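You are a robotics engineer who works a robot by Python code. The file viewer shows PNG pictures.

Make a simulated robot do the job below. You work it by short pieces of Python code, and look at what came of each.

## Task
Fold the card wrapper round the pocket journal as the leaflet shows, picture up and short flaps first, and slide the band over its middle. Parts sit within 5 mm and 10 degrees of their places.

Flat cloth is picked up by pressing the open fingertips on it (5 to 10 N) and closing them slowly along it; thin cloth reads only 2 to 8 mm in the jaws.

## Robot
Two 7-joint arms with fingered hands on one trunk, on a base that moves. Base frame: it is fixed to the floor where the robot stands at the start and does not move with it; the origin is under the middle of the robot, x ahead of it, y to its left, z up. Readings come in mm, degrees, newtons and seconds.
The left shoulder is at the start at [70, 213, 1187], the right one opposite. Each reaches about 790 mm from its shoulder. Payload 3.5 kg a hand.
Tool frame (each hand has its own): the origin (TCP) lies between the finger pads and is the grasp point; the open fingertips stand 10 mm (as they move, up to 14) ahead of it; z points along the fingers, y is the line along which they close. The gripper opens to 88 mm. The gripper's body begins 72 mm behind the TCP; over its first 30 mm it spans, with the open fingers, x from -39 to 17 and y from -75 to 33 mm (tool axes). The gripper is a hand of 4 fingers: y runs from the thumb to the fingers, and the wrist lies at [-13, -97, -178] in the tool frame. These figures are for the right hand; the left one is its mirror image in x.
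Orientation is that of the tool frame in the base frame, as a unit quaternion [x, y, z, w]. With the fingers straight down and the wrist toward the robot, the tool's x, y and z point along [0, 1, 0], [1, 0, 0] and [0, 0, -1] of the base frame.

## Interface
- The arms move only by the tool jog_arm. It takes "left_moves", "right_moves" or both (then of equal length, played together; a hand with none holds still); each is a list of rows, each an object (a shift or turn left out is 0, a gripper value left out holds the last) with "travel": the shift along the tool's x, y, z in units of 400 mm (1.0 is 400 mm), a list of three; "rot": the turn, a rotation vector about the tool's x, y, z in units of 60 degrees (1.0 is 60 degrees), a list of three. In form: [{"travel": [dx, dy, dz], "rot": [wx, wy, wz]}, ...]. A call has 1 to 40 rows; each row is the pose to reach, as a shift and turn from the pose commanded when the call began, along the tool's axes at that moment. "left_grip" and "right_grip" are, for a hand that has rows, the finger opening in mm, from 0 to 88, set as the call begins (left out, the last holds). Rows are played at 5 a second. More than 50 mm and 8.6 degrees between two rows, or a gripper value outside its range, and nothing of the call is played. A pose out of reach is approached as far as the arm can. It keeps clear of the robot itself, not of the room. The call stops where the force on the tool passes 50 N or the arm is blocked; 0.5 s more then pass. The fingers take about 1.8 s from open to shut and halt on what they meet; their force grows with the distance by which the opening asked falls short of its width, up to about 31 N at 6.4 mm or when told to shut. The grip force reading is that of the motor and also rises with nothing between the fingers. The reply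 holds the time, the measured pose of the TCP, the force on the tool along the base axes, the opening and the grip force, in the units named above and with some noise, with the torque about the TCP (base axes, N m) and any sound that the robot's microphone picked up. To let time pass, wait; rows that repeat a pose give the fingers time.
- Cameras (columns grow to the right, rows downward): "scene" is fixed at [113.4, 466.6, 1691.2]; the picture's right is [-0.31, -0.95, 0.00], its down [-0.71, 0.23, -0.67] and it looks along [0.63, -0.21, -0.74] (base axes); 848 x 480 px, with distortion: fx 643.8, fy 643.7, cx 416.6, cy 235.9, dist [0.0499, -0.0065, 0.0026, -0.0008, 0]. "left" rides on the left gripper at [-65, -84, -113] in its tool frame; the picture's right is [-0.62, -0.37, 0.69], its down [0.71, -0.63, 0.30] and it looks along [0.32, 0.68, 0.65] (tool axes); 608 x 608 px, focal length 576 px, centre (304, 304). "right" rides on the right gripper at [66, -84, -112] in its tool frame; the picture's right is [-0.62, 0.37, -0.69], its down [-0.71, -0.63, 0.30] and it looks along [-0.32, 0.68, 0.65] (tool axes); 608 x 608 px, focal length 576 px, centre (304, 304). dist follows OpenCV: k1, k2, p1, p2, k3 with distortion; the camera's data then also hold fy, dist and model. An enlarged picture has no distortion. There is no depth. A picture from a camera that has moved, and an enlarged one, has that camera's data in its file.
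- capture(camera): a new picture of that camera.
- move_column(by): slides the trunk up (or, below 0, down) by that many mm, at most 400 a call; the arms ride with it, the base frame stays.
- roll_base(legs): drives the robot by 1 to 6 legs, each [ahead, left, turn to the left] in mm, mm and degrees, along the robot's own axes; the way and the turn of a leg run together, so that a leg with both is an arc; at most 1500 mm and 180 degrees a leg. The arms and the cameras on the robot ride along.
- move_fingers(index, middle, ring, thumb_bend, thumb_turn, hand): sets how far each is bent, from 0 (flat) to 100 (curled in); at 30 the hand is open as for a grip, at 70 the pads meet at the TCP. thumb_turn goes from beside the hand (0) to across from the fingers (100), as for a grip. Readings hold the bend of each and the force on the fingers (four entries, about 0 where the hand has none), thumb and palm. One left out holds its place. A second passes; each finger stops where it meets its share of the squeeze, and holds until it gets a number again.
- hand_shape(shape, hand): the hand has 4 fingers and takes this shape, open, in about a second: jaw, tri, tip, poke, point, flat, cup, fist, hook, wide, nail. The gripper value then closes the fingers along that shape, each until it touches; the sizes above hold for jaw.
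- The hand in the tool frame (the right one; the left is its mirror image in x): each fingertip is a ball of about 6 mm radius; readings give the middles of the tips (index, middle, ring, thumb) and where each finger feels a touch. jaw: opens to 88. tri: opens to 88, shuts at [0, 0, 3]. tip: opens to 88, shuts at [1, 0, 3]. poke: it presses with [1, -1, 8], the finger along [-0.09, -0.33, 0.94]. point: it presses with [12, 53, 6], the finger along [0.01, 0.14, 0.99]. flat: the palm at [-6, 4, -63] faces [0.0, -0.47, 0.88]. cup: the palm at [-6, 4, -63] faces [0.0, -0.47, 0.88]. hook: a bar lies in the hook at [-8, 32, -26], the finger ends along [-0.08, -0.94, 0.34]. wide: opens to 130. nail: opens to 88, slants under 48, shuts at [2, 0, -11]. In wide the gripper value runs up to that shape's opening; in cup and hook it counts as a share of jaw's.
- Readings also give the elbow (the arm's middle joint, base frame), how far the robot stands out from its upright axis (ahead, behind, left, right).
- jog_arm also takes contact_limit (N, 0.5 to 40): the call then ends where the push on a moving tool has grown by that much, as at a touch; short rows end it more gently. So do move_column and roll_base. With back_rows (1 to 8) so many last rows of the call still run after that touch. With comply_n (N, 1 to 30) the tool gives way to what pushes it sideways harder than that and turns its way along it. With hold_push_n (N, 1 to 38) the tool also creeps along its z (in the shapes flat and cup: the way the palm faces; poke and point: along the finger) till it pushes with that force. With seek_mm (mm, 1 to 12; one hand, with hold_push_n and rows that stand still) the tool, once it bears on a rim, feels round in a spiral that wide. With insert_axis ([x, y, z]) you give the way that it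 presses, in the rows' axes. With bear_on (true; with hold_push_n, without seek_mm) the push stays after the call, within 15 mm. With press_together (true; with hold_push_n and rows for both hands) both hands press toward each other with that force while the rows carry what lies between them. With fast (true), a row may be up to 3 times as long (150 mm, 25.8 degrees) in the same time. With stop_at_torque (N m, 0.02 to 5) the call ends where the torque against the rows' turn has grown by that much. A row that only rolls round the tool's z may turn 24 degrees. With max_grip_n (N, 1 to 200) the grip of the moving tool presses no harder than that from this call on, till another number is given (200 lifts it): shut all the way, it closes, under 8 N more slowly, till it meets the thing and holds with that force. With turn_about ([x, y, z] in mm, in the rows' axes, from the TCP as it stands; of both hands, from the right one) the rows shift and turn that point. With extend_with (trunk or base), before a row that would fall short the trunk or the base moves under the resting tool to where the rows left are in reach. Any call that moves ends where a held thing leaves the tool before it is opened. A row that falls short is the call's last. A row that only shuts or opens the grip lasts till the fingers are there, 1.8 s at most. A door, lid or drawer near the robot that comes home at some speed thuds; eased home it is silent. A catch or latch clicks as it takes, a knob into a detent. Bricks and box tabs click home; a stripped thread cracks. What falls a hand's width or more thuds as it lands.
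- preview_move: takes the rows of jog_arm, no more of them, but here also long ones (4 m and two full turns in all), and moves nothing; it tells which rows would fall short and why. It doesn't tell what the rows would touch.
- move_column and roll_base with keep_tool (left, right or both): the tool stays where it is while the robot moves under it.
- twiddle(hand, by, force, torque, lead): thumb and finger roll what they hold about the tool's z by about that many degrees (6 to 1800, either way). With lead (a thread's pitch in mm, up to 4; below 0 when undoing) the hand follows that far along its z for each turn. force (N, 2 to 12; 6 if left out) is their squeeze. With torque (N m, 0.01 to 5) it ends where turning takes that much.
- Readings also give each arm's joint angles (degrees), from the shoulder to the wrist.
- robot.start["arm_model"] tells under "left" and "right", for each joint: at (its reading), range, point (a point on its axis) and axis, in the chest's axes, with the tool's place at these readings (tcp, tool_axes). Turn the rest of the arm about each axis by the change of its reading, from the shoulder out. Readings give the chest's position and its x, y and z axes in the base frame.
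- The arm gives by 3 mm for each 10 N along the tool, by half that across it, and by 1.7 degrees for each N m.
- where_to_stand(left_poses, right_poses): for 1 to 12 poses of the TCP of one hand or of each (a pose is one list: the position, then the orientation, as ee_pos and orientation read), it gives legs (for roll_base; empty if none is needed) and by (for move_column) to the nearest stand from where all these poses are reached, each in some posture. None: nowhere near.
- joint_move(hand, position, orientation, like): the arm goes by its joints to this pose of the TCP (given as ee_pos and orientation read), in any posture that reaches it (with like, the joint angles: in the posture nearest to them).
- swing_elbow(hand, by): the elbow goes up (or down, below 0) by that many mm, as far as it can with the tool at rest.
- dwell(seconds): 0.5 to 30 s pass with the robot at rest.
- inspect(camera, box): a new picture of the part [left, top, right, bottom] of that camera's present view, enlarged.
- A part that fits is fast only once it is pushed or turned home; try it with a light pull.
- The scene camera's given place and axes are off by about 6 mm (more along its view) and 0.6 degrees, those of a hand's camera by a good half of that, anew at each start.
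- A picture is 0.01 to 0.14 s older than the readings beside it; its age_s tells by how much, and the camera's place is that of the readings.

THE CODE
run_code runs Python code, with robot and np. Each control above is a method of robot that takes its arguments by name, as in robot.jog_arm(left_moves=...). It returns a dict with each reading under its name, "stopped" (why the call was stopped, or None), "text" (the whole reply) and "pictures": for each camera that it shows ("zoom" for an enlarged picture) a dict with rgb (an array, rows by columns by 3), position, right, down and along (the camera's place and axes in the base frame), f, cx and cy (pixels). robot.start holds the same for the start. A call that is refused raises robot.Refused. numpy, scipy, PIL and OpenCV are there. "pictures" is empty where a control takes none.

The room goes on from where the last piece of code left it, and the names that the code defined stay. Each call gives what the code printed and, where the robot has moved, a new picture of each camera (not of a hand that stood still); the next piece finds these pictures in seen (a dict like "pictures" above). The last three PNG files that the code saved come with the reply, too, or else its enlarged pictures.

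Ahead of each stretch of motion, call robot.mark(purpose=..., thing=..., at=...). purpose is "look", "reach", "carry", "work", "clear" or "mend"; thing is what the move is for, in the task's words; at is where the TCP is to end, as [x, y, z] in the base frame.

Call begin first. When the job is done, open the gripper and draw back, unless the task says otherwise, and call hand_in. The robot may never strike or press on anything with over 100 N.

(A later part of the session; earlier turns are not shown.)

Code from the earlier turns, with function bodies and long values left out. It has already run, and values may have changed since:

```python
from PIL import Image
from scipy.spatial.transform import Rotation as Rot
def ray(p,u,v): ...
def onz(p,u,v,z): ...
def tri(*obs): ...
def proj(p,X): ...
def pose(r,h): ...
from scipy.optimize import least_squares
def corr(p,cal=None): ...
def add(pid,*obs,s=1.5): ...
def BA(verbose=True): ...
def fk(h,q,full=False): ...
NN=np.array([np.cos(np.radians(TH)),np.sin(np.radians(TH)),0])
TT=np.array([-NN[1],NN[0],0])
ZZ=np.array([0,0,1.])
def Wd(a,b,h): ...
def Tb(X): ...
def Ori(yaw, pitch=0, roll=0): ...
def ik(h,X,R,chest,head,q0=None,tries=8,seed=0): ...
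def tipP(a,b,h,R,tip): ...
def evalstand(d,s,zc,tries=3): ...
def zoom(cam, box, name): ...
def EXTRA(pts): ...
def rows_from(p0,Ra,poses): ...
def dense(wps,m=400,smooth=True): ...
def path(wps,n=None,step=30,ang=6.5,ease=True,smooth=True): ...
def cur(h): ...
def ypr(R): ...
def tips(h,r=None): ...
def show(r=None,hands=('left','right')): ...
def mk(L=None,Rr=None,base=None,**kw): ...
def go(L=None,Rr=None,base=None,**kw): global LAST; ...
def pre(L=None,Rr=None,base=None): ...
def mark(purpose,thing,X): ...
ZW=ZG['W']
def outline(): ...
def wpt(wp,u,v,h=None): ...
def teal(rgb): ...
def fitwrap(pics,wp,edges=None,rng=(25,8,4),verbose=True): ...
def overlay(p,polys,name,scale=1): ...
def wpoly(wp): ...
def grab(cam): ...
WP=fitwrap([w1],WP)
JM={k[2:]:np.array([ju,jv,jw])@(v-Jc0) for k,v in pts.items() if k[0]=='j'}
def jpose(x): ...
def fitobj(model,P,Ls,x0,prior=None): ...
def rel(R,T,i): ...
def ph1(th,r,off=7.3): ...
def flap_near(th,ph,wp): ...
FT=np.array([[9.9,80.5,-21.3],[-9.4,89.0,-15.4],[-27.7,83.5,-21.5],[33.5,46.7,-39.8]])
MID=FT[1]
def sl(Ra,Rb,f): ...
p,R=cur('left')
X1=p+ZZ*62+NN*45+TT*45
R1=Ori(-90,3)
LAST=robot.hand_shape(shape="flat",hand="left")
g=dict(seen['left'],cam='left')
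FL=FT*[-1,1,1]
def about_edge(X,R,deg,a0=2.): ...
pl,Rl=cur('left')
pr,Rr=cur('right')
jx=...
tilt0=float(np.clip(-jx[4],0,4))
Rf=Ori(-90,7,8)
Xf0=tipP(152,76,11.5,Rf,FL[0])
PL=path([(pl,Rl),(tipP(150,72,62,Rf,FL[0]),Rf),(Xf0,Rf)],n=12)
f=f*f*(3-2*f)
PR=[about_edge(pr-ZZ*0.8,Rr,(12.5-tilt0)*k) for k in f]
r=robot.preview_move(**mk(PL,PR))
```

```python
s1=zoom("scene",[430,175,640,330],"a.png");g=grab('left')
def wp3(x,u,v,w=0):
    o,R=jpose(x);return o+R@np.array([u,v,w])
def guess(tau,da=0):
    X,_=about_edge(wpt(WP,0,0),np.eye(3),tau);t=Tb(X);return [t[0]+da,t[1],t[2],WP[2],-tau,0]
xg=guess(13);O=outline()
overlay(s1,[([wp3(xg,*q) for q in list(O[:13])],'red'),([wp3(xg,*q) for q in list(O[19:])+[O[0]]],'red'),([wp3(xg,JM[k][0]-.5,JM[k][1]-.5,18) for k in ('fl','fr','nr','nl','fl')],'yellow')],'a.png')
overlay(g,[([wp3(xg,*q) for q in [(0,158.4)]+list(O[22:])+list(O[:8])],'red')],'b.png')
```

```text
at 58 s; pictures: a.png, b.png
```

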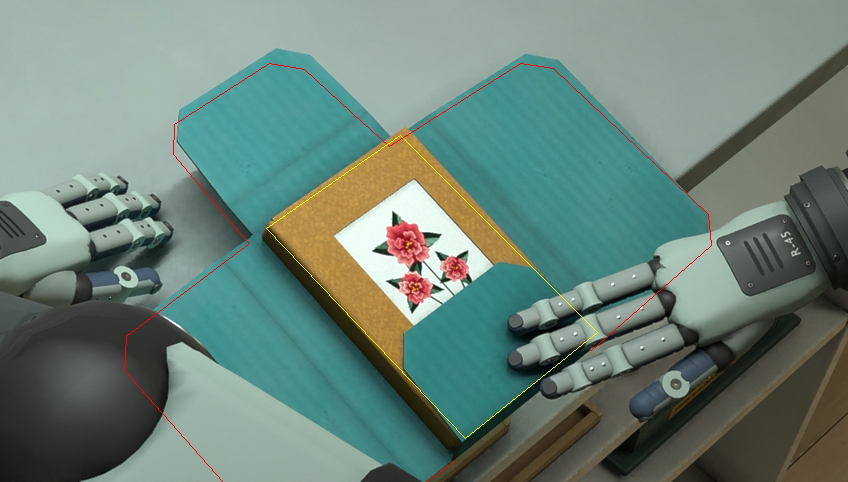

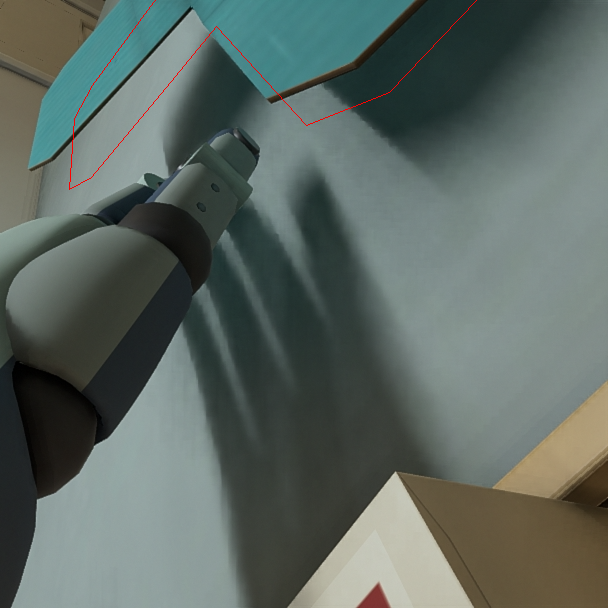

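```python
pl,Rl=cur('left')
Xf1=tipP(154,27,11.5,Rf,FL[0])
mark("reach","far short flap",Xf1)
go(path([(pl,Rl),(Xf1,Rf)],n=5),None)
pr,Rr=cur('right')
Rh=Ori(70,15,0);print(rel(Rh,FT,1))
wp=[(pr,Rr)]
for (a,h),f in [((-27,28),.3),((-12,38),.55),((12,41),.85),((27,37),1),((29,33),1)]:
    R_=sl(Rr,Rh,f);wp.append((tipP(a,2,h,R_,MID),R_))
PR=path(wp,n=10)
mark("work","pocket journal",tipP(29,2,25,Rh,MID))
go(None,PR)
go(None,[(tipP(29,2,h,Rh,MID),Rh) for h in (30,27.5,25.5,24,22.5,21)],contact_limit=5);show(hands=['left'])
```

```text
t 59.6 stopped: None
left tcp [166.1 104.1 -19.1] ypr [-90.3   7.3   8.1] F(a,b,z) [-0.   1.2  0.7] w 80.7 grip 0.0 flat ff [0.1, 0.1, 0.0, 0.1, 0.1, 0.1]
   tips [[151.4, 25.9, 9.5], [169.8, 17.8, 8.8], [188.1, 25.1, 14.8], [125.7, 61.4, 21.5]] 
   q [90.4, 2.4, 16.4, 43.2, -36.2, -36.4, -71.9] elbow [-71.9 302.4 299.4]
  | right_touch: [-, [-8.5, 87.9, -12.5], -, -]
  | left joints allow a turn about the tool's z of: [10.0, -150.0]
[[-21.5, -2.5, 3.5], [0.0, 0.0, 0.0], [14.8, -12.7, 4.5], [-56.4, -29.7, 12.6]]
t 62.4 stopped: None
right tcp [ -9.8 -72.8  -4.8] ypr [69.8 14.7 -0.2] F(a,b,z) [-1.1 -0.5  1. ] w 0.0 grip 0.0 flat ff [0.5, 0.2, 0.0, 0.0, 0.1, 0.0]
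   tips [[5.8, 0.5, 37.5], [25.9, 1.6, 32.4], [40.8, -11.8, 35.1], [-29.3, -28.3, 45.4]] 
   q [109.1, 52.9, 26.3, 112.5, -8.1, -11.4, -107.0] elbow [-185.3 -356.4  360.6]
  | left_touch: [[-10.9, 56.6, -50.1], -, -, -]
  | right_touch: [[7.7, 80.4, -16.8], -, -, -]
  | right joints allow a turn about the tool's z of: [70.0, -130.0]
t 64.3 stopped: None
right tcp [ -5.8 -71.6 -14.2] ypr [69.6 15.5 -0.2] F(a,b,z) [0.3 0.1 4.7] w 0.0 grip 0.0 flat ff [1.7, 2.7, 0.4, 0.0, 0.0, 0.0]
   tips [[10.0, 0.2, 26.3], [31.3, 2.4, 25.1], [45.9, -13.1, 27.4], [-25.4, -27.6, 36.5]] 
   q [106.3, 52.1, 26.9, 110.3, -10.3, -11.8, -107.4] elbow [-178.9 -352.1  354.6]
  | left_touch: [[-13.3, 59.0, -50.3], -, -, -]
  | right_touch: [[10.5, 78.6, -15.7], [-9.9, 88.3, -11.7], [-27.9, 81.3, -15.0], -]
  | right joints allow a turn about the tool's z of: [70.0, -130.0]
t 64.3 stopped: None
left tcp [167.6 102.4 -19.1] ypr [-90.3   7.2   8.2] F(a,b,z) [ 0.5  1.1 -1.1] w 80.4 grip 0.1 flat ff [1.1, 0.0, 0.0, 0.1, 0.0, 0.0]
   tips [[153.7, 25.2, 10.3], [171.3, 16.0, 8.6], [189.7, 23.3, 14.7], [127.3, 59.6, 21.4]] 
   q [90.5, 2.4, 16.2, 43.5, -36.2, -36.2, -72.0] elbow [-73.9 302.9 298.3]
  | left_touch: [[-13.3, 59.0, -50.3], -, -, -]
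  | right_touch: [[10.5, 78.6, -15.7], [-9.9, 88.3, -11.7], [-27.9, 81.3, -15.0], -]
  | right joints allow a turn about the tool's z of: [70.0, -130.0]
at 64 s; pictures: scene, right, left
```

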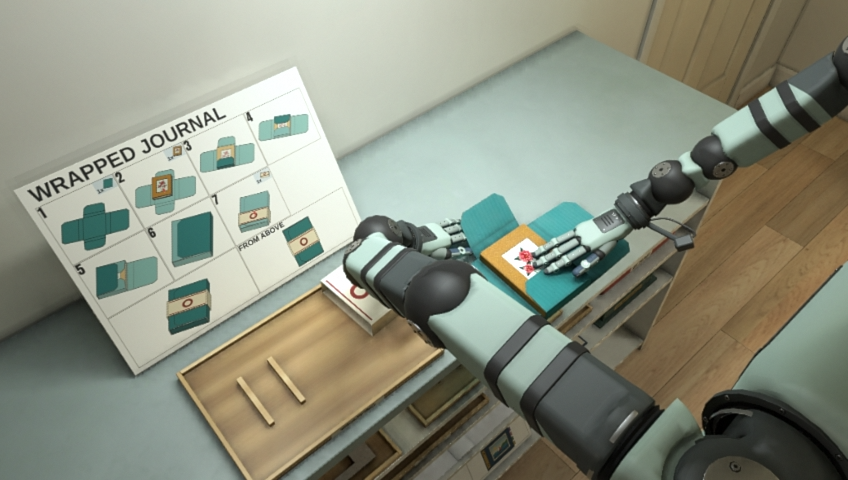

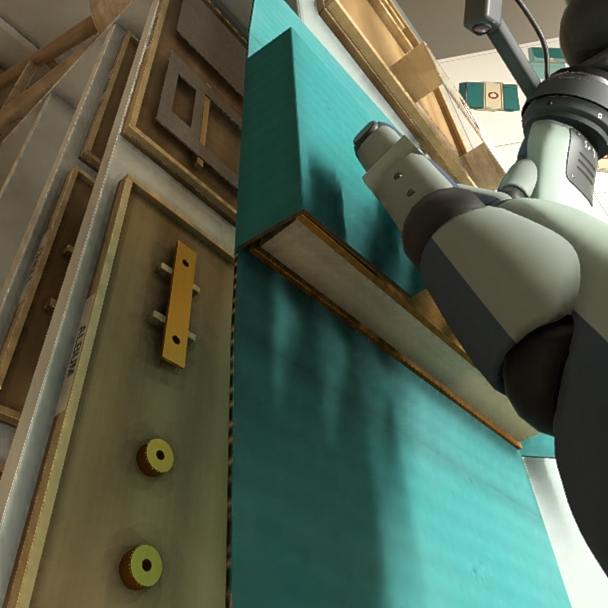

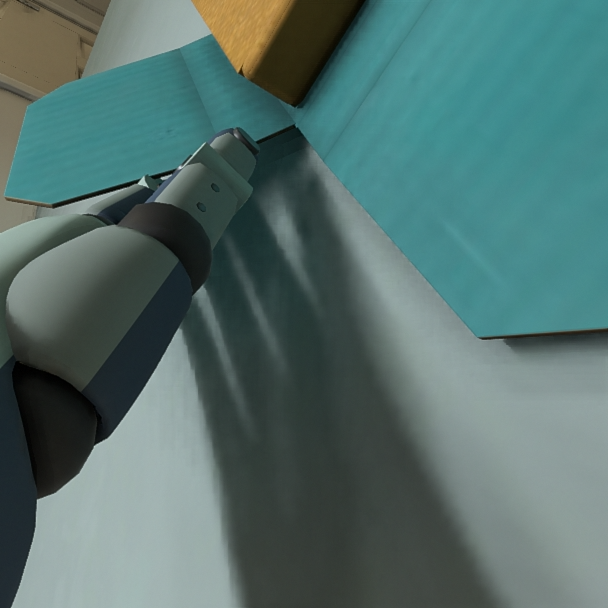

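```python
s1=zoom("scene",[430,175,640,330],"a.png");g=grab('left')
WP2=fitwrap([s1],WP,edges=[7,8,9,10,19,20,21,22,23],rng=(10,5))
fitwrap([g],WP,edges=[21,22,23],rng=(25,10,5))
xg=[WP2[0],WP2[1],1.3,WP2[2],0,0]
overlay(s1,[([wp3(xg,*q) for q in list(O[7:13])],'red'),([wp3(xg,*q) for q in list(O[19:])+[O[0]]],'red'),([wp3(xg,JM[k][0],JM[k][1]-.4,18) for k in ('fl','fr','nr','nl','fl')],'yellow'),([wp3(xg,JM[k][0],JM[k][1]-.4,18) for k in ('p1','p2','p3','p4','p1')],'yellow')],'a.png')
overlay(g,[([wp3(xg,*q) for q in [(40,158.4)]+list(O[22:])+[O[0],O[7]]],'red'),([wp3(xg,JM[k][0],JM[k][1]-.4,18) for k in ('fr','fl','nl')],'yellow')],'b.png')
```

```text
wrapper [40.48, -4.55, -1.06] n 49 med 0.25
wrapper [38.88, -4.55, -0.93] n 26 med 0.08
at 64 s; pictures: a.png, b.png
```

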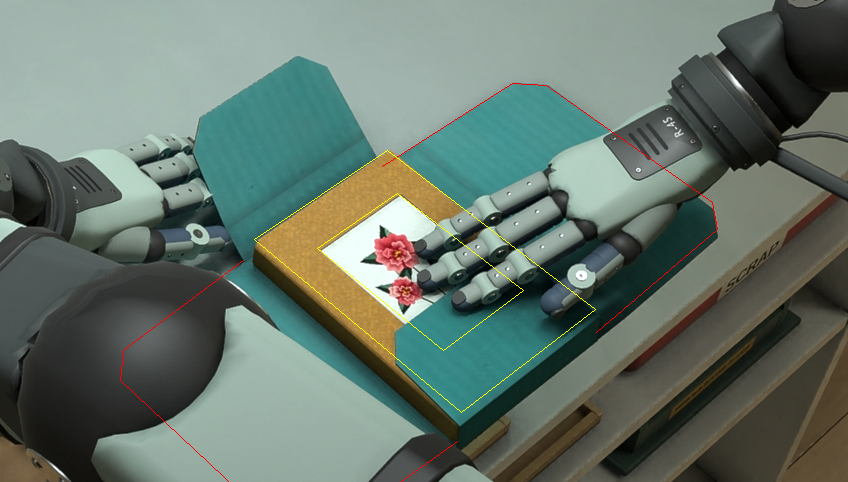

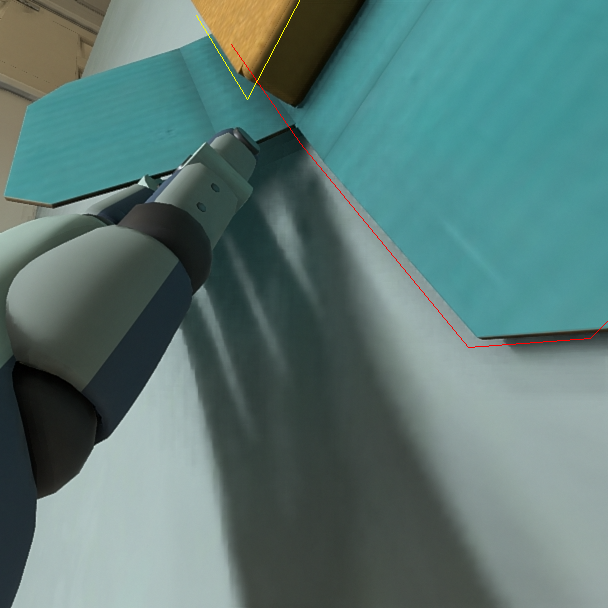

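```python
pr,Rr=cur('right')
mark("work","pocket journal",pr)
go(None,[(pr,Rr)]*4,hold_push_n=7,bear_on=True)
pl,Rl=cur('left');IDX=FL[0];Rf2=Ori(-90,7,14);print(rel(Rf2,FL,0))
wp=[(pl,Rl)]
for (a,h),b,f in [((149.5,22.7),24,.1),((142.8,30.2),23,.2),((134.3,35.6),22,.3),((124.7,38.8),21,.4),((112.6,43.6),20,.6),((96.8,41.1),20,.8),((86.2,33.6),20,1),((83,28.5),20,1),((82.5,25),20,1)]:
    R_=sl(Rf,Rf2,f);wp.append((tipP(a,b,h,R_,IDX),R_))
PL=path(wp,n=20)
r=robot.preview_move(**mk(PL));print(r['text'][:100])
mark("work","far short flap",PL[-1][0])
if 'every row is in reach' in r['text']: go(PL+[PL[-1]]*2,None,contact_limit=6);show(hands=['right'])
s1=zoom("scene",[430,175,640,330],"a.png")
```

```text
t 65.6 stopped: None
right tcp [ -4.1 -72.5 -16.7] ypr [69.5 15.6 -0.2] F(a,b,z) [ 1.6 -0.3  3.8] w 0.0 grip 0.1 flat ff [1.1, 1.8, 0.7, 0.0, 0.0, 0.1]
   tips [[12.5, -0.4, 26.3], [32.9, 1.7, 25.4], [47.7, -12.9, 25.7], [-23.6, -28.6, 34.1]] 
   q [105.7, 52.0, 27.0, 109.8, -10.8, -12.0, -107.5] elbow [-179.8 -351.   350.8]
  | left_touch: [[-13.6, 58.5, -48.3], -, -, -]
  | right_touch: [[9.3, 81.1, -18.2], [-9.0, 90.6, -13.9], [-27.8, 81.0, -16.4], -]
  | right joints allow a turn about the tool's z of: [70.0, -130.0]
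[[0.0, 0.0, 0.0], [19.9, -9.2, -0.0], [36.3, -3.0, 9.6], [-26.3, 35.8, 8.1]]
every row is in reach
left fingertips at the last pose, as now bent (base frame): [[727.0, 119.0, 88
t 71.8 stopped: None
left tcp [100.   99.3  -0.5] ypr [-89.8   7.2  13.7] F(a,b,z) [-0.8  0.2  2. ] w 80.4 grip 0.1 flat ff [1.2, 0.1, 0.0, 0.1, 0.0, 0.0]
   tips [[83.4, 22.5, 26.2], [101.6, 13.0, 27.6], [119.2, 20.4, 35.3], [56.2, 56.2, 36.0]] 
   q [108.7, 0.2, 7.3, 81.4, -37.6, -10.3, -81.3] elbow [-79.6 293.2 392.8]
  | left_touch: [[-10.7, 80.4, -17.1], -, -, -]
  | right_touch: [[10.1, 79.2, -16.8], [-9.1, 88.4, -12.8], -, -]
  | left joints allow a turn about the tool's z of: [150.0, -170.0]
t 71.8 stopped: None
right tcp [ -6.5 -72.8 -16.1] ypr [69.8 16.  -0.1] F(a,b,z) [ 0.5 -0.1  7. ] w 80.8 grip 0.1 flat ff [3.7, 3.7, 0.0, 0.0, 0.0, 0.0]
   tips [[8.5, -2.1, 24.5], [29.0, 0.2, 24.0], [44.6, -11.4, 27.7], [-26.4, -29.3, 34.9]] 
   q [105.5, 52.0, 27.0, 109.6, -11.2, -12.4, -107.6] elbow [-175.9 -349.5  351.2]
  | left_touch: [[-10.7, 80.4, -17.1], -, -, -]
  | right_touch: [[10.1, 79.2, -16.8], [-9.1, 88.4, -12.8], -, -]
  | left joints allow a turn about the tool's z of: [150.0, -170.0]
at 72 s; pictures: scene, right, left, a.png
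```

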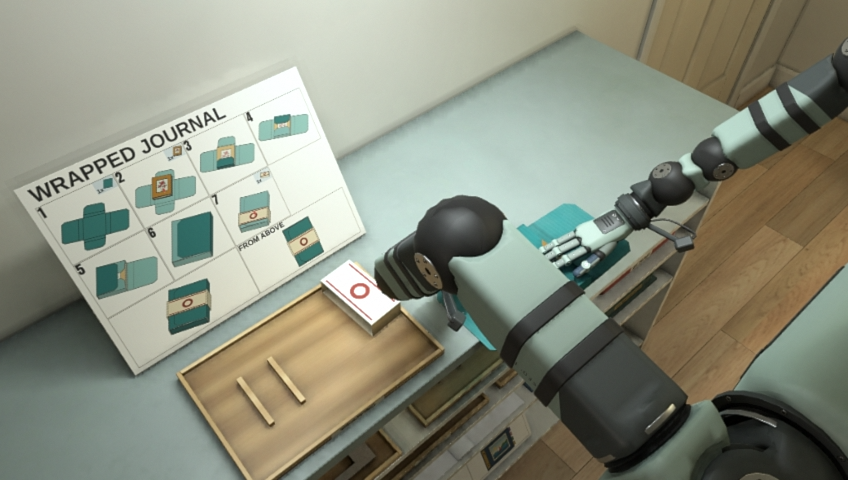

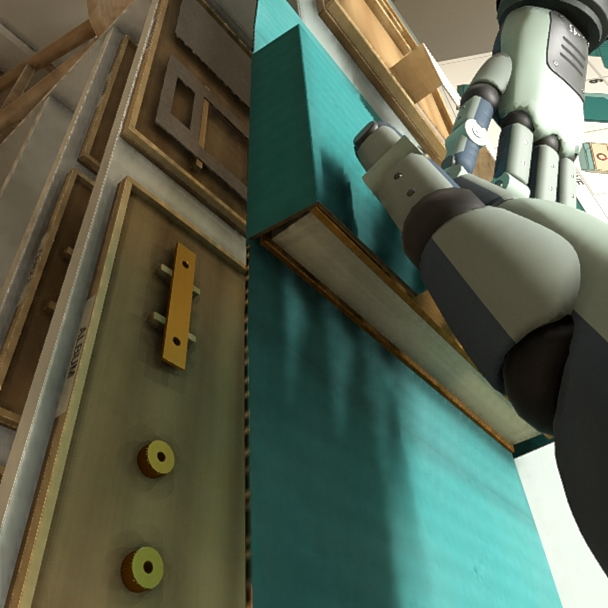

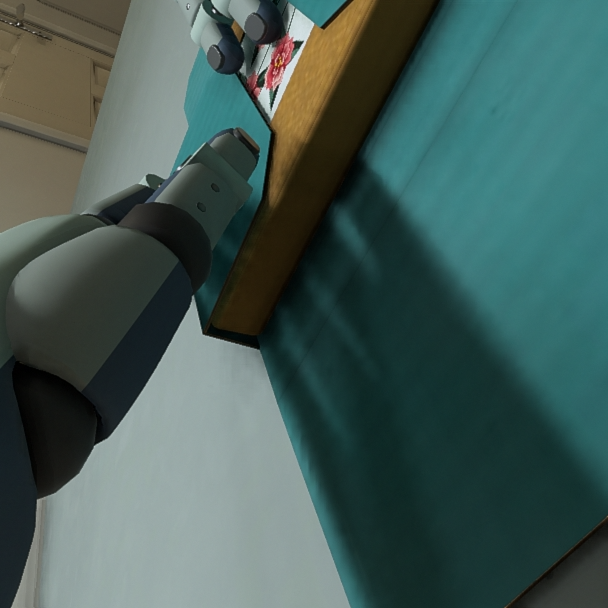

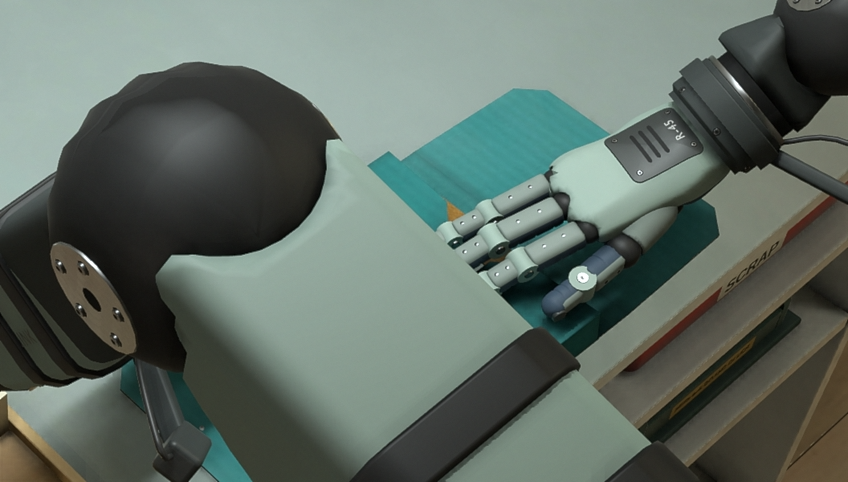

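```python
pl,Rl=cur('left')
Rm=Ori(-60,10,6);Xm=tipP(25,92,70,Rm,IDX)
PL=path([(pl,Rl),(tipP(86,32,52,Rl,IDX),Rl),(Xm,Rm)],n=9)
r=robot.preview_move(**mk(PL));print(r['text'][:100])
mark("reach","left long flap",Xm)
if 'every row is in reach' in r['text']: go(PL,None);show(hands=['right'])
s1=zoom("scene",[430,175,640,330],"a.png");gr=grab('right');Image.fromarray(gr['rgb']).save('b.png')
```

```text
every row is in reach
left fingertips at the last pose, as now bent (base frame): [[645.0, 161.0, 92
t 74.2 stopped: None
left tcp [ -4.2 162.6  34.9] ypr [-59.7   9.9   6.3] F(a,b,z) [ 0.2 -0.4 -0.4] w 0.1 grip 0.0 flat ff [0.0, 0.0, 0.1, 0.0, 0.0, 0.1]
   tips [[22.9, 90.1, 67.2], [42.6, 91.6, 66.5], [54.8, 107.4, 71.6], [-17.3, 107.7, 78.6]] 
   q [124.9, 11.5, 4.6, 124.3, -33.0, 20.8, -77.6] elbow [-113.9  354.1  464.9]
  | right_touch: [[9.7, 80.1, -16.9], [-9.1, 87.8, -12.3], -, -]
  | left joints allow a turn about the tool's z of: [120.0, -30.0]
t 74.2 stopped: None
right tcp [ -6.5 -72.8 -16.4] ypr [69.8 16.  -0.1] F(a,b,z) [ 0.4 -0.7  7.1] w 80.8 grip 0.0 flat ff [3.1, 3.5, 0.0, 0.0, 0.0, 0.1]
   tips [[8.8, -2.0, 25.6], [29.4, 0.0, 24.6], [44.6, -11.4, 27.4], [-26.4, -29.3, 34.6]] 
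   q [105.5, 52.0, 27.0, 109.6, -11.2, -12.4, -107.5] elbow [-175.9 -349.5  351.2]
  | right_touch: [[9.7, 80.1, -16.9], [-9.1, 87.8, -12.3], -, -]
  | left joints allow a turn about the tool's z of: [120.0, -30.0]
at 74 s; pictures: scene, left, a.png, b.png
```

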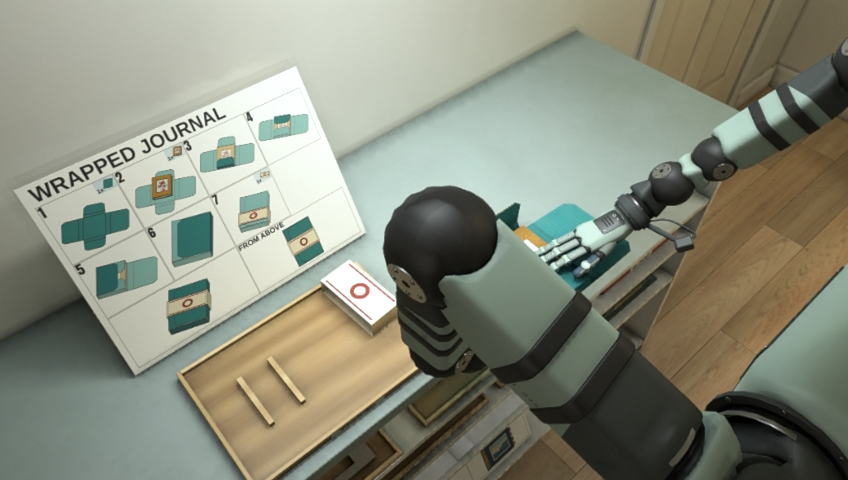

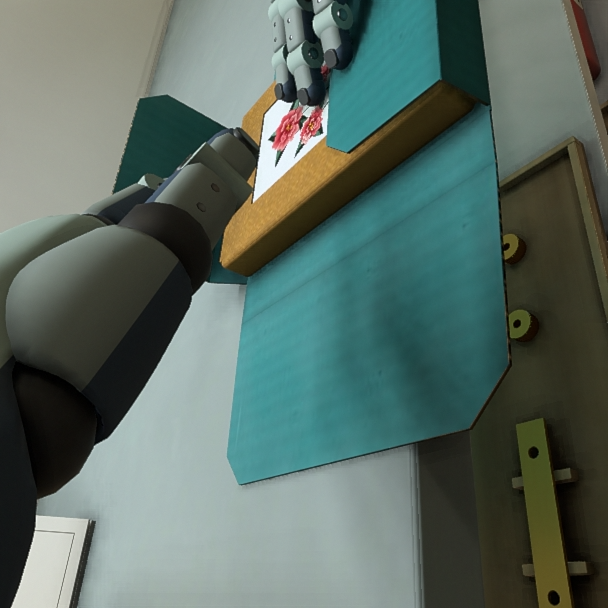

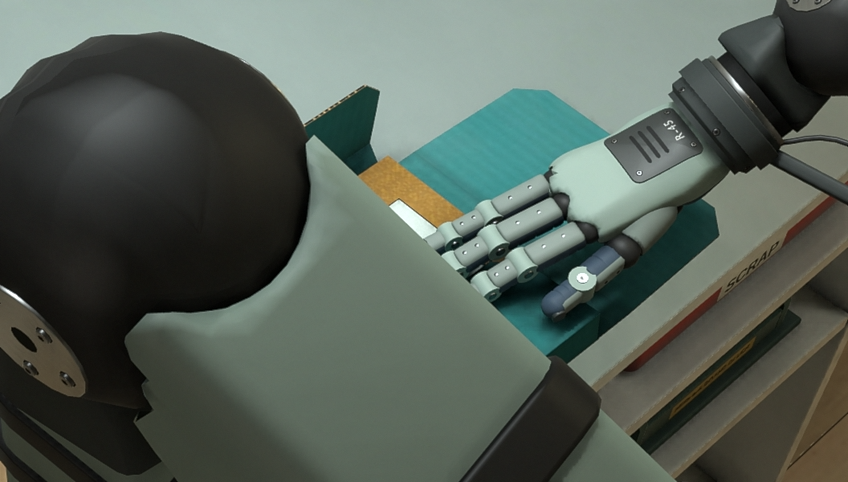

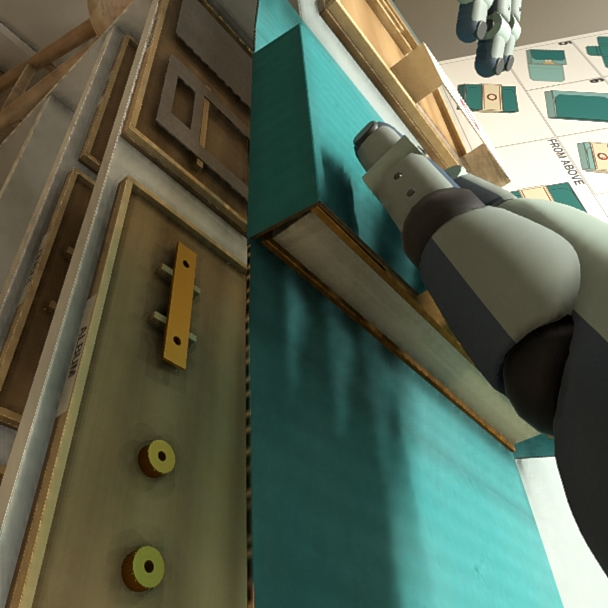

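```python
g=grab('left')
WP2=fitwrap([g],[39.5,-4.5,-1],edges=[19,20,21,22,23],rng=(10,5))
fitwrap([s1],[39.5,-4.5,-1],edges=[7,8,9,10],rng=(10,5))
jx=fitobj(JM,[(g,'p4',252,203,1),(g,'p1',263,113,2),(g,'fl',223,259,2)],[(g,'p3','p4',327,136,1.5),(g,'p1','p2',277,99,2)],[38,-4.5,19.4,-1,0,0],prior=np.array([5,5,.7,2,.3,.3]))
def flap_far(th,ph,wp):
    t=np.radians(th);f=np.radians(th+ph)
    H2=np.array([77.8+20.3*np.cos(t),20.3*np.sin(t)])
    def P(r,v): return wpt(wp,H2[0]+r*np.cos(f),v,H2[1]+r*np.sin(f)-.7)
    return [wpt(wp,77.8,52.7),P(0,52.7),P(45.5,50.5),P(59.7,36.5),P(59.7,-36.5),P(45.5,-50.5),P(0,-52.7),wpt(wp,77.8,-52.7)]
def rs(x):
    F=flap_far(*x,WP2)
    return np.r_[(proj(corr(g),F[4])-[139,99])/2,(proj(corr(g),F[5])-[167,95])/2,(proj(corr(s1),F[4])-[366,85])/4,(proj(corr(s1),F[5])-[380,91])/4]
so=least_squares(rs,[55,55]);print(so.x,so.fun)
overlay(g,[(flap_far(*so.x,WP2),'red'),(wpoly(WP2)[19:],'yellow')],'a.png',scale=2)
z_=zoom('left',[380,0,520,140],'b.png')
```

```text
wrapper [37.98, 0.46, -1.07] n 81 med 0.4
wrapper [37.35, -1.82, -1.0] n 45 med 0.02
pose [39.65, -3.79, 19.37, -1.8, -0.04, -0.13] sd [1.48, 1.34, 0.63, 0.92, 0.29, 0.28] res [0.3, -0.2, 0.9, 0.3, -1.0, 0.5, -0.6, -0.4, 0.3, 0.1, -0.0, -0.4, -0.1, -0.4]
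[63.9 28.7] [ 0.1 -0.2  0.2 -0.3 -0.4 -0.2 -0.3 -0.2]
at 74 s; pictures: a.png, b.png
```

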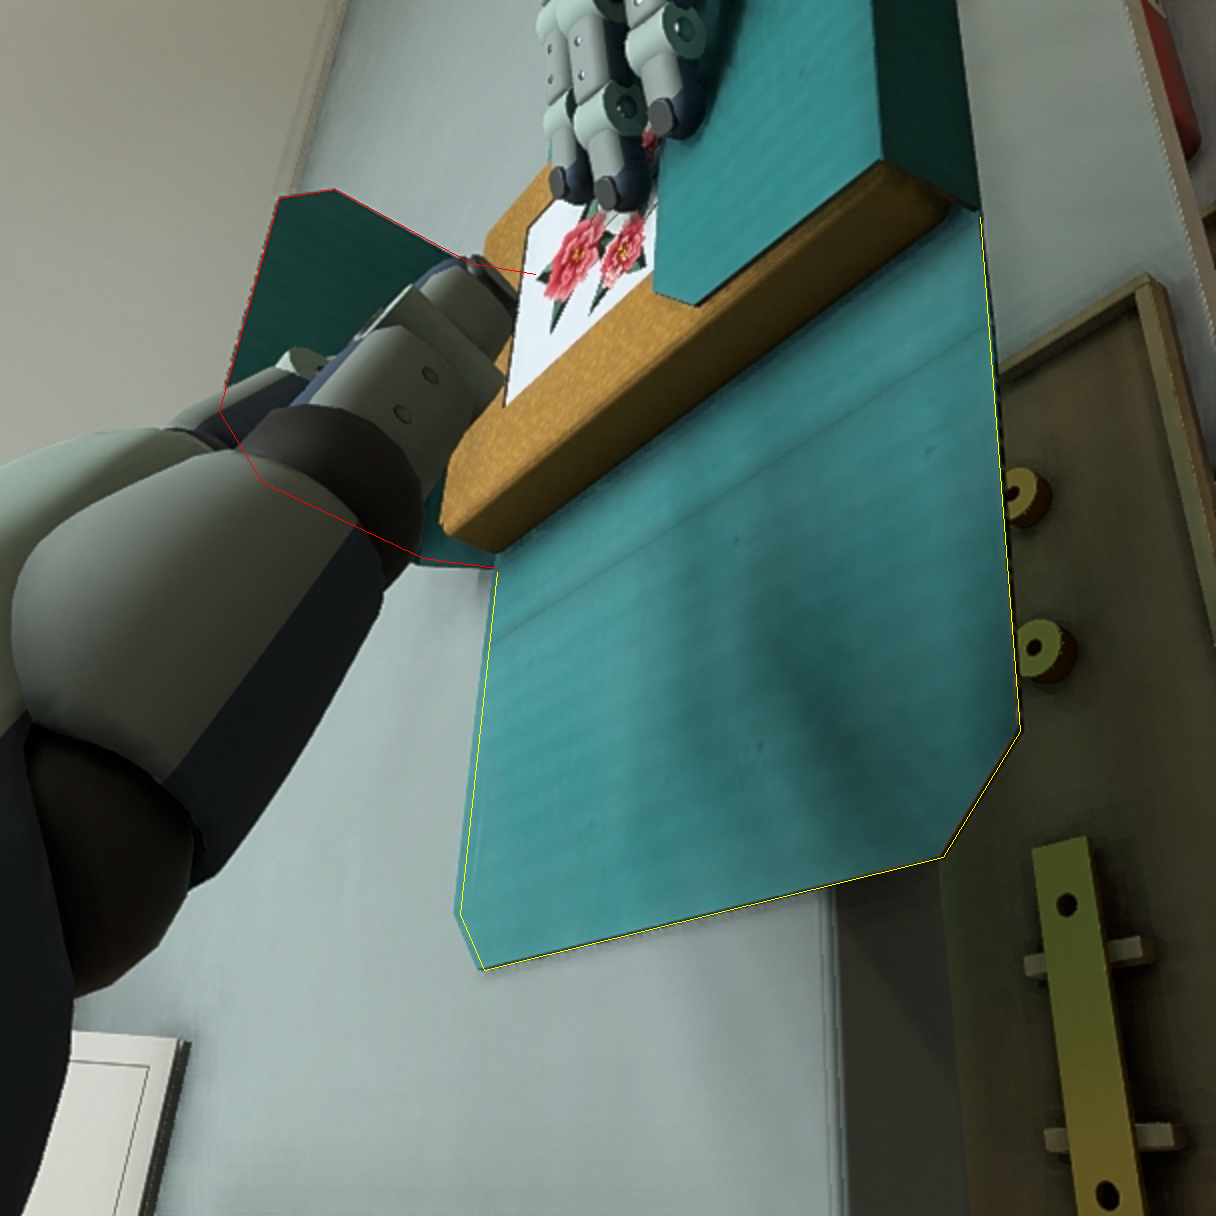

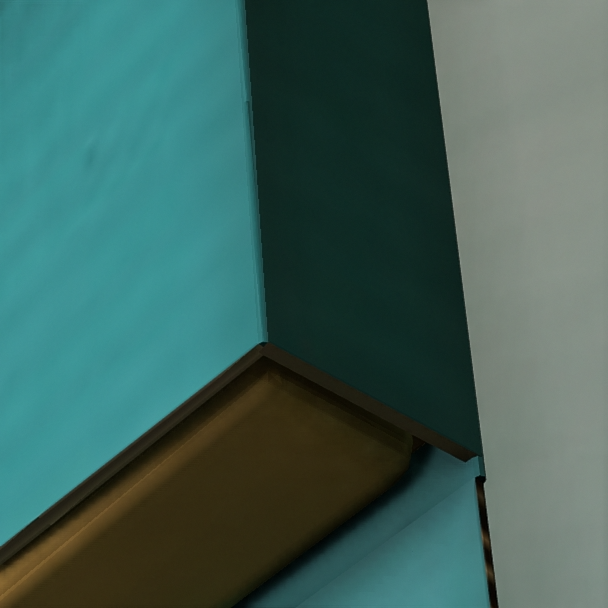

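```python
pl,Rl=cur('left')
wp=[(pl,Rl),(tipP(95,88,56,Rf,IDX),sl(Rl,Rf,.8)),(tipP(142,76,46,Rf,IDX),Rf),(tipP(144,50,44,Rf,IDX),Rf),(tipP(138,30,43,Rf,IDX),Rf)]
for (a,h),b,f in [((124,43),28,.4),((111,43.6),28,.6),((95.5,41.1),28,.8),((86,34),28,1),((84,29.5),28,1)]:
    R_=sl(Rf,Rf2,f);wp.append((tipP(a,b,h,R_,IDX),R_))
PL=path(wp[:5],n=11)[:-1]+path(wp[4:],n=10)
PL+=[(tipP(83.5,28,h,Rf2,IDX),Rf2) for h in (27,25.5,25.5)]
for X,R_ in PL: print([Tb(X+R_@t).round(0).tolist() for t in FL])
r=robot.preview_move(**mk(PL));print(r['text'][:100])
mark("mend","far short flap",PL[-1][0])
if 'every row is in reach' in r['text']: go(PL,None);show(hands=['right'])
for pt,ro in [(15,0),(20,-5),(22,-3),(24,-2)]: print(pt,ro,rel(Ori(70,pt,ro),FT,1))
```

```text
[[26.0, 90.0, 68.0], [48.0, 92.0, 66.0], [60.0, 106.0, 73.0], [-13.0, 110.0, 78.0]]
[[38.0, 90.0, 67.0], [60.0, 90.0, 65.0], [73.0, 103.0, 72.0], [-0.0, 112.0, 77.0]]
[[55.0, 89.0, 65.0], [77.0, 87.0, 63.0], [91.0, 99.0, 71.0], [19.0, 114.0, 75.0]]
[[72.0, 88.0, 63.0], [94.0, 84.0, 61.0], [109.0, 95.0, 68.0], [38.0, 116.0, 73.0]]
[[89.0, 87.0, 60.0], [110.0, 82.0, 58.0], [126.0, 91.0, 65.0], [58.0, 118.0, 70.0]]
[[107.0, 87.0, 56.0], [127.0, 80.0, 54.0], [144.0, 88.0, 62.0], [78.0, 121.0, 67.0]]
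[[127.0, 84.0, 52.0], [147.0, 76.0, 50.0], [164.0, 83.0, 57.0], [100.0, 119.0, 62.0]]
[[142.0, 75.0, 46.0], [162.0, 65.0, 44.0], [180.0, 72.0, 52.0], [117.0, 110.0, 57.0]]
[[144.0, 51.0, 44.0], [164.0, 42.0, 42.0], [181.0, 48.0, 50.0], [119.0, 87.0, 55.0]]
[[140.0, 35.0, 43.0], [160.0, 26.0, 41.0], [177.0, 32.0, 49.0], [115.0, 71.0, 54.0]]
[[136.0, 30.0, 43.0], [156.0, 20.0, 41.0], [173.0, 27.0, 49.0], [111.0, 65.0, 54.0]]
[[130.0, 29.0, 43.0], [150.0, 19.0, 41.0], [167.0, 26.0, 50.0], [105.0, 64.0, 53.0]]
[[123.0, 28.0, 43.0], [143.0, 19.0, 42.0], [160.0, 25.0, 50.0], [97.0, 64.0, 53.0]]
[[115.0, 28.0, 44.0], [135.0, 19.0, 43.0], [152.0, 25.0, 51.0], [89.0, 64.0, 53.0]]
[[108.0, 28.0, 43.0], [128.0, 19.0, 43.0], [145.0, 25.0, 52.0], [82.0, 64.0, 53.0]]
[[101.0, 28.0, 42.0], [120.0, 19.0, 42.0], [137.0, 25.0, 51.0], [74.0, 64.0, 51.0]]
[[93.0, 28.0, 40.0], [113.0, 19.0, 40.0], [130.0, 25.0, 49.0], [67.0, 64.0, 49.0]]
[[87.0, 28.0, 36.0], [107.0, 19.0, 36.0], [124.0, 25.0, 45.0], [61.0, 64.0, 44.0]]
[[85.0, 28.0, 31.0], [104.0, 19.0, 31.0], [121.0, 25.0, 41.0], [58.0, 64.0, 39.0]]
[[84.0, 28.0, 30.0], [104.0, 19.0, 29.0], [120.0, 25.0, 39.0], [58.0, 64.0, 38.0]]
[[84.0, 28.0, 27.0], [103.0, 19.0, 27.0], [120.0, 25.0, 37.0], [57.0, 64.0, 35.0]]
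[[84.0, 28.0, 26.0], [103.0, 19.0, 25.0], [120.0, 25.0, 35.0], [57.0, 64.0, 34.0]]
[[84.0, 28.0, 26.0], [103.0, 19.0, 25.0], [120.0, 25.0, 35.0], [57.0, 64.0, 34.0]]
every row is in reach
left fingertips at the last pose, as now bent (base frame): [[727.0, 126.0, 88
t 79.0 stopped: None
left tcp [102.3 104.   -0.7] ypr [-90.1   7.2  13.9] F(a,b,z) [ 0.2 -0.2  2.3] w 80.7 grip 0.0 flat ff [1.3, 0.1, 0.0, 0.1, 0.0, 0.0]
   tips [[85.7, 26.3, 26.1], [103.5, 17.7, 27.4], [121.2, 25.1, 35.3], [58.3, 61.1, 35.6]] 
   q [108.4, 0.9, 6.8, 80.8, -38.3, -10.9, -81.9] elbow [-78.3 300.8 391.3]
  | left_touch: [[-11.0, 80.4, -16.0], -, -, -]
  | right_touch: [[10.0, 79.9, -17.3], [-10.0, 87.5, -12.9], -, -]
  | left joints allow a turn about the tool's z of: [150.0, -170.0]
t 79.0 stopped: None
right tcp [ -6.6 -73.1 -16.3] ypr [69.8 16.  -0.1] F(a,b,z) [-1.1 -0.4  6.8] w 80.8 grip 0.1 flat ff [3.0, 4.0, 0.0, 0.1, 0.0, 0.0]
   tips [[8.8, -2.4, 25.7], [30.2, -0.6, 23.9], [44.6, -11.7, 27.5], [-26.4, -29.6, 34.7]] 
   q [105.6, 52.1, 26.9, 109.7, -11.2, -12.4, -107.6] elbow [-175.9 -349.5  351.2]
  | left_touch: [[-11.0, 80.4, -16.0], -, -, -]
  | right_touch: [[10.0, 79.9, -17.3], [-10.0, 87.5, -12.9], -, -]
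  | left joints allow a turn about the tool's z of: [150.0, -170.0]
15 0 [[-21.5, -2.5, 3.5], [0.0, 0.0, 0.0], [14.8, -12.7, 4.5], [-56.4, -29.7, 12.6]]
20 -5 [[-21.7, -2.7, 0.9], [0.0, 0.0, 0.0], [14.3, -12.9, 5.4], [-57.3, -30.3, 4.7]]
22 -3 [[-21.7, -2.8, 1.3], [0.0, 0.0, 0.0], [14.5, -13.1, 4.5], [-57.1, -30.7, 4.5]]
24 -2 [[-21.7, -2.9, 1.3], [0.0, 0.0, 0.0], [14.5, -13.3, 4.0], [-57.1, -30.9, 3.6]]
at 79 s; pictures: scene, left
```

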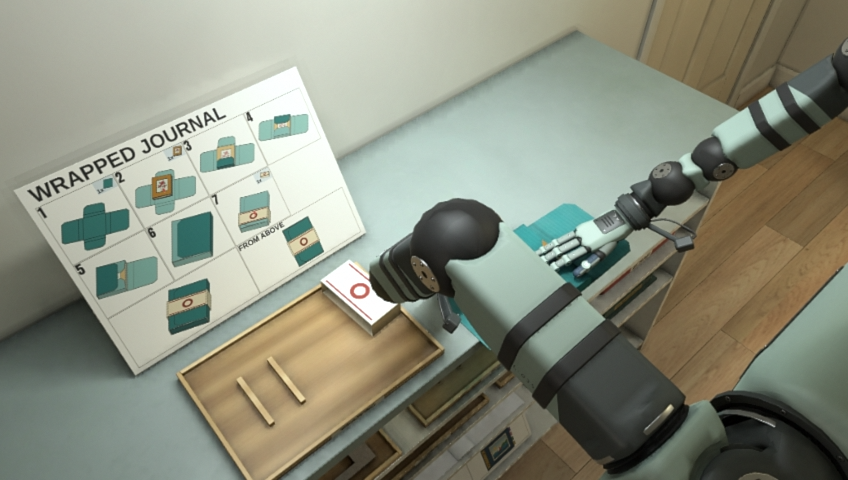

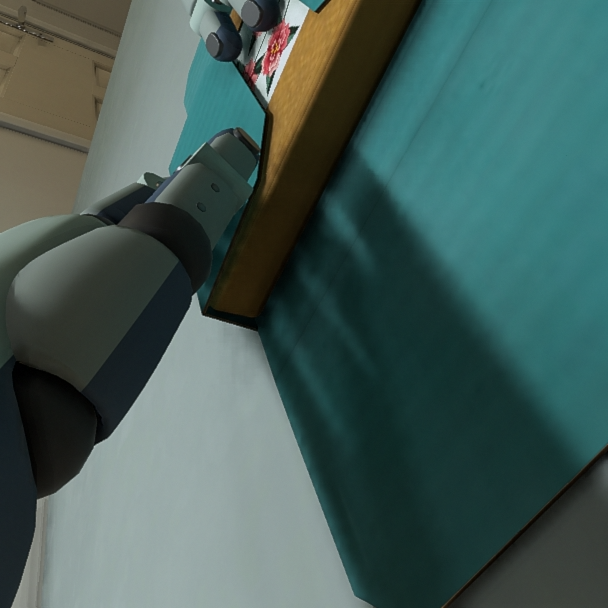

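```python
pr,Rr=cur('right');Rh2=Ori(70,22,-4)
wp=[(pr,Rr),(tipP(31,-1,30.5,sl(Rr,Rh2,.3),MID),sl(Rr,Rh2,.3)),(tipP(45,-3,31.5,Rh2,MID),Rh2),(tipP(60,-4,30.5,Rh2,MID),Rh2),(tipP(62,-4,26.5,Rh2,MID),Rh2)]
PR=path(wp,n=9)
r=robot.preview_move(**mk(None,PR));print(r['text'][:100])
mark("work","short flaps",PR[-1][0])
if 'every row is in reach' in r['text']:
    go(None,PR)
    pr,Rr=cur('right')
    go(None,[(pr,Rr)]*5,hold_push_n=6,bear_on=True);show(hands=['left'])
g=grab('left');Image.fromarray(g['rgb']).save('a.png')
```

```text
every row is in reach
right fingertips at the last pose, as now bent (base frame): [[699.0, 79.0, 88
t 81.2 stopped: None
right tcp [ 26.9 -74.2 -24.2] ypr [70.2 21.3 -3.7] F(a,b,z) [-2.9  0.5  4.4] w 0.0 grip 0.1 flat ff [1.3, 2.1, 0.0, 0.1, 1.5, 0.1]
   tips [[37.9, -5.1, 24.6], [57.8, -3.0, 24.4], [73.0, -15.5, 28.0], [2.4, -32.8, 28.5]] 
   q [98.5, 50.4, 30.1, 100.6, -19.0, -17.2, -109.4] elbow [-171.9 -343.4  328. ]
  | left_touch: [[-10.9, 79.5, -16.5], -, -, -]
  | right_touch: [[10.0, 80.4, -16.5], [-10.2, 89.5, -13.9], -, [36.4, 46.0, -33.8]]
  | right joints allow a turn about the tool's z of: [80.0, -130.0]
t 82.9 stopped: None
right tcp [ 28.4 -73.6 -24.5] ypr [70.2 21.7 -3.7] F(a,b,z) [-2.2 -1.5  6.8] w 0.0 grip 0.0 flat ff [2.5, 3.1, 0.0, 0.0, 1.7, 0.0]
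   tips [[38.7, -6.2, 23.5], [60.5, -3.0, 25.6], [74.4, -15.2, 28.2], [3.8, -32.6, 28.4]] 
   q [98.1, 50.3, 30.3, 100.3, -19.6, -17.4, -109.3] elbow [-167.4 -343.   326.9]
  | left_touch: [[-10.7, 80.6, -15.8], -, -, -]
  | right_touch: [[9.4, 80.8, -18.0], [-11.1, 89.1, -13.2], -, [36.2, 47.0, -33.5]]
  | right joints allow a turn about the tool's z of: [80.0, -130.0]
t 82.9 stopped: None
left tcp [103.4 104.1  -0.9] ypr [-90.2   7.1  14. ] F(a,b,z) [ 0.6 -0.3  1.6] w 80.9 grip 0.0 flat ff [0.3, 0.3, 0.0, 0.0, 0.0, 0.0]
   tips [[85.7, 27.2, 27.3], [104.3, 17.8, 27.1], [122.0, 25.1, 35.0], [59.1, 61.2, 35.3]] 
   q [108.3, 0.8, 6.8, 80.7, -38.3, -10.9, -81.9] elbow [-82.1 299.6 390.3]
  | left_touch: [[-10.7, 80.6, -15.8], -, -, -]
  | right_touch: [[9.4, 80.8, -18.0], [-11.1, 89.1, -13.2], -, [36.2, 47.0, -33.5]]
  | right joints allow a turn about the tool's z of: [80.0, -130.0]
at 83 s; pictures: scene, right, a.png
```

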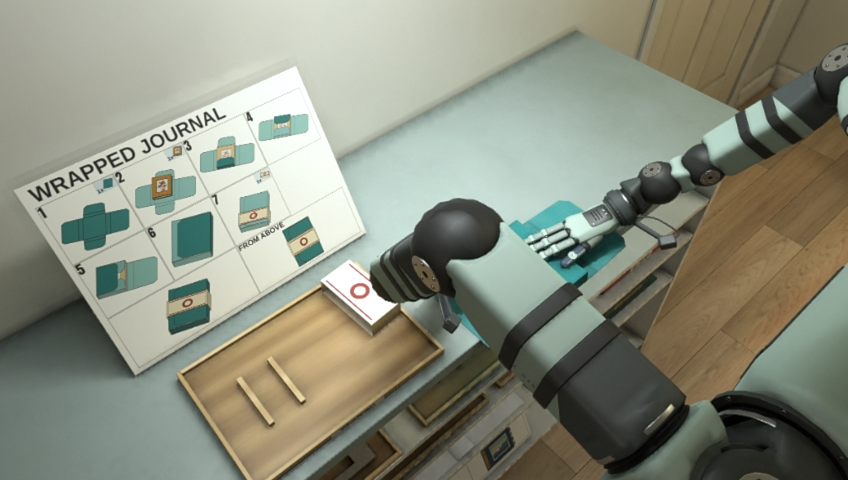

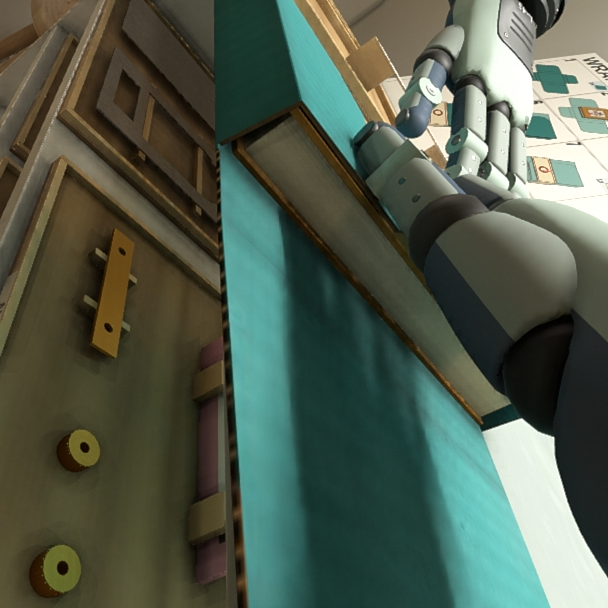

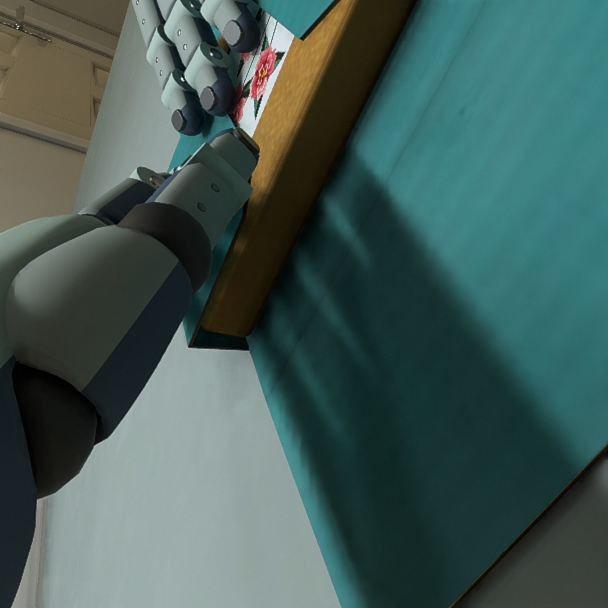

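```python
gr=grab('right');s1=zoom("scene",[430,175,640,330],"c.png")
WP3=fitwrap([s1],[42,-1,-1],edges=[7,8,9,10],rng=(12,5))
c=corr(g)
print('far-left base corner',Tb(onz(c,249,350,ZW-.7)),'wall top',Tb(onz(c,189,347,ZW+20)),'near flap tip',Tb(onz(c,303,39,ZW+20)),Tb(onz(c,262,10,ZW+20)),'far tip',Tb(onz(c,228,115,ZW+20)))
print('left flap far edge',Tb(onz(c,343,607,ZW)),'outer edge',Tb(onz(c,453,607,ZW)),Tb(onz(c,607,446,ZW)))
print('journal far-left bottom',Tb(onz(c,249,335,ZW)),'left bottom edge',Tb(onz(c,413,3,ZW)))
for t in tips('right'): print(t,proj(c,Wd(*t)))
z_=zoom('left',[140,0,340,200],'a.png');z2_=zoom('left',[160,260,290,390],'b.png')
```

```text
wrapper [45.17, -2.18, 0.27] n 44 med 0.07
far-left base corner [123.2  50.1   0.6] wall top [125.5  51.   21.3] near flap tip [28.6 36.4 21.3] [29.8 -9.4 21.3] far tip [64.2 -2.  21.3]
left flap far edge [119.  141.2   1.3] outer edge [ 89.7 157.6   1.3] [ 49.4 157.3   1.3]
journal far-left bottom [119.6  46.5   1.3] left bottom edge [ 8.9 45.7  1.3]
[38.7 -6.2 23.5] [247.7  36.2]
[60.5 -3.  25.6] [219.9  99.6]
[ 74.4 -15.2  28.2] [193.7 122.5]
[  3.8 -32.6  28.4] [257.6 -92.1]
at 83 s; pictures: c.png, a.png, b.png
```

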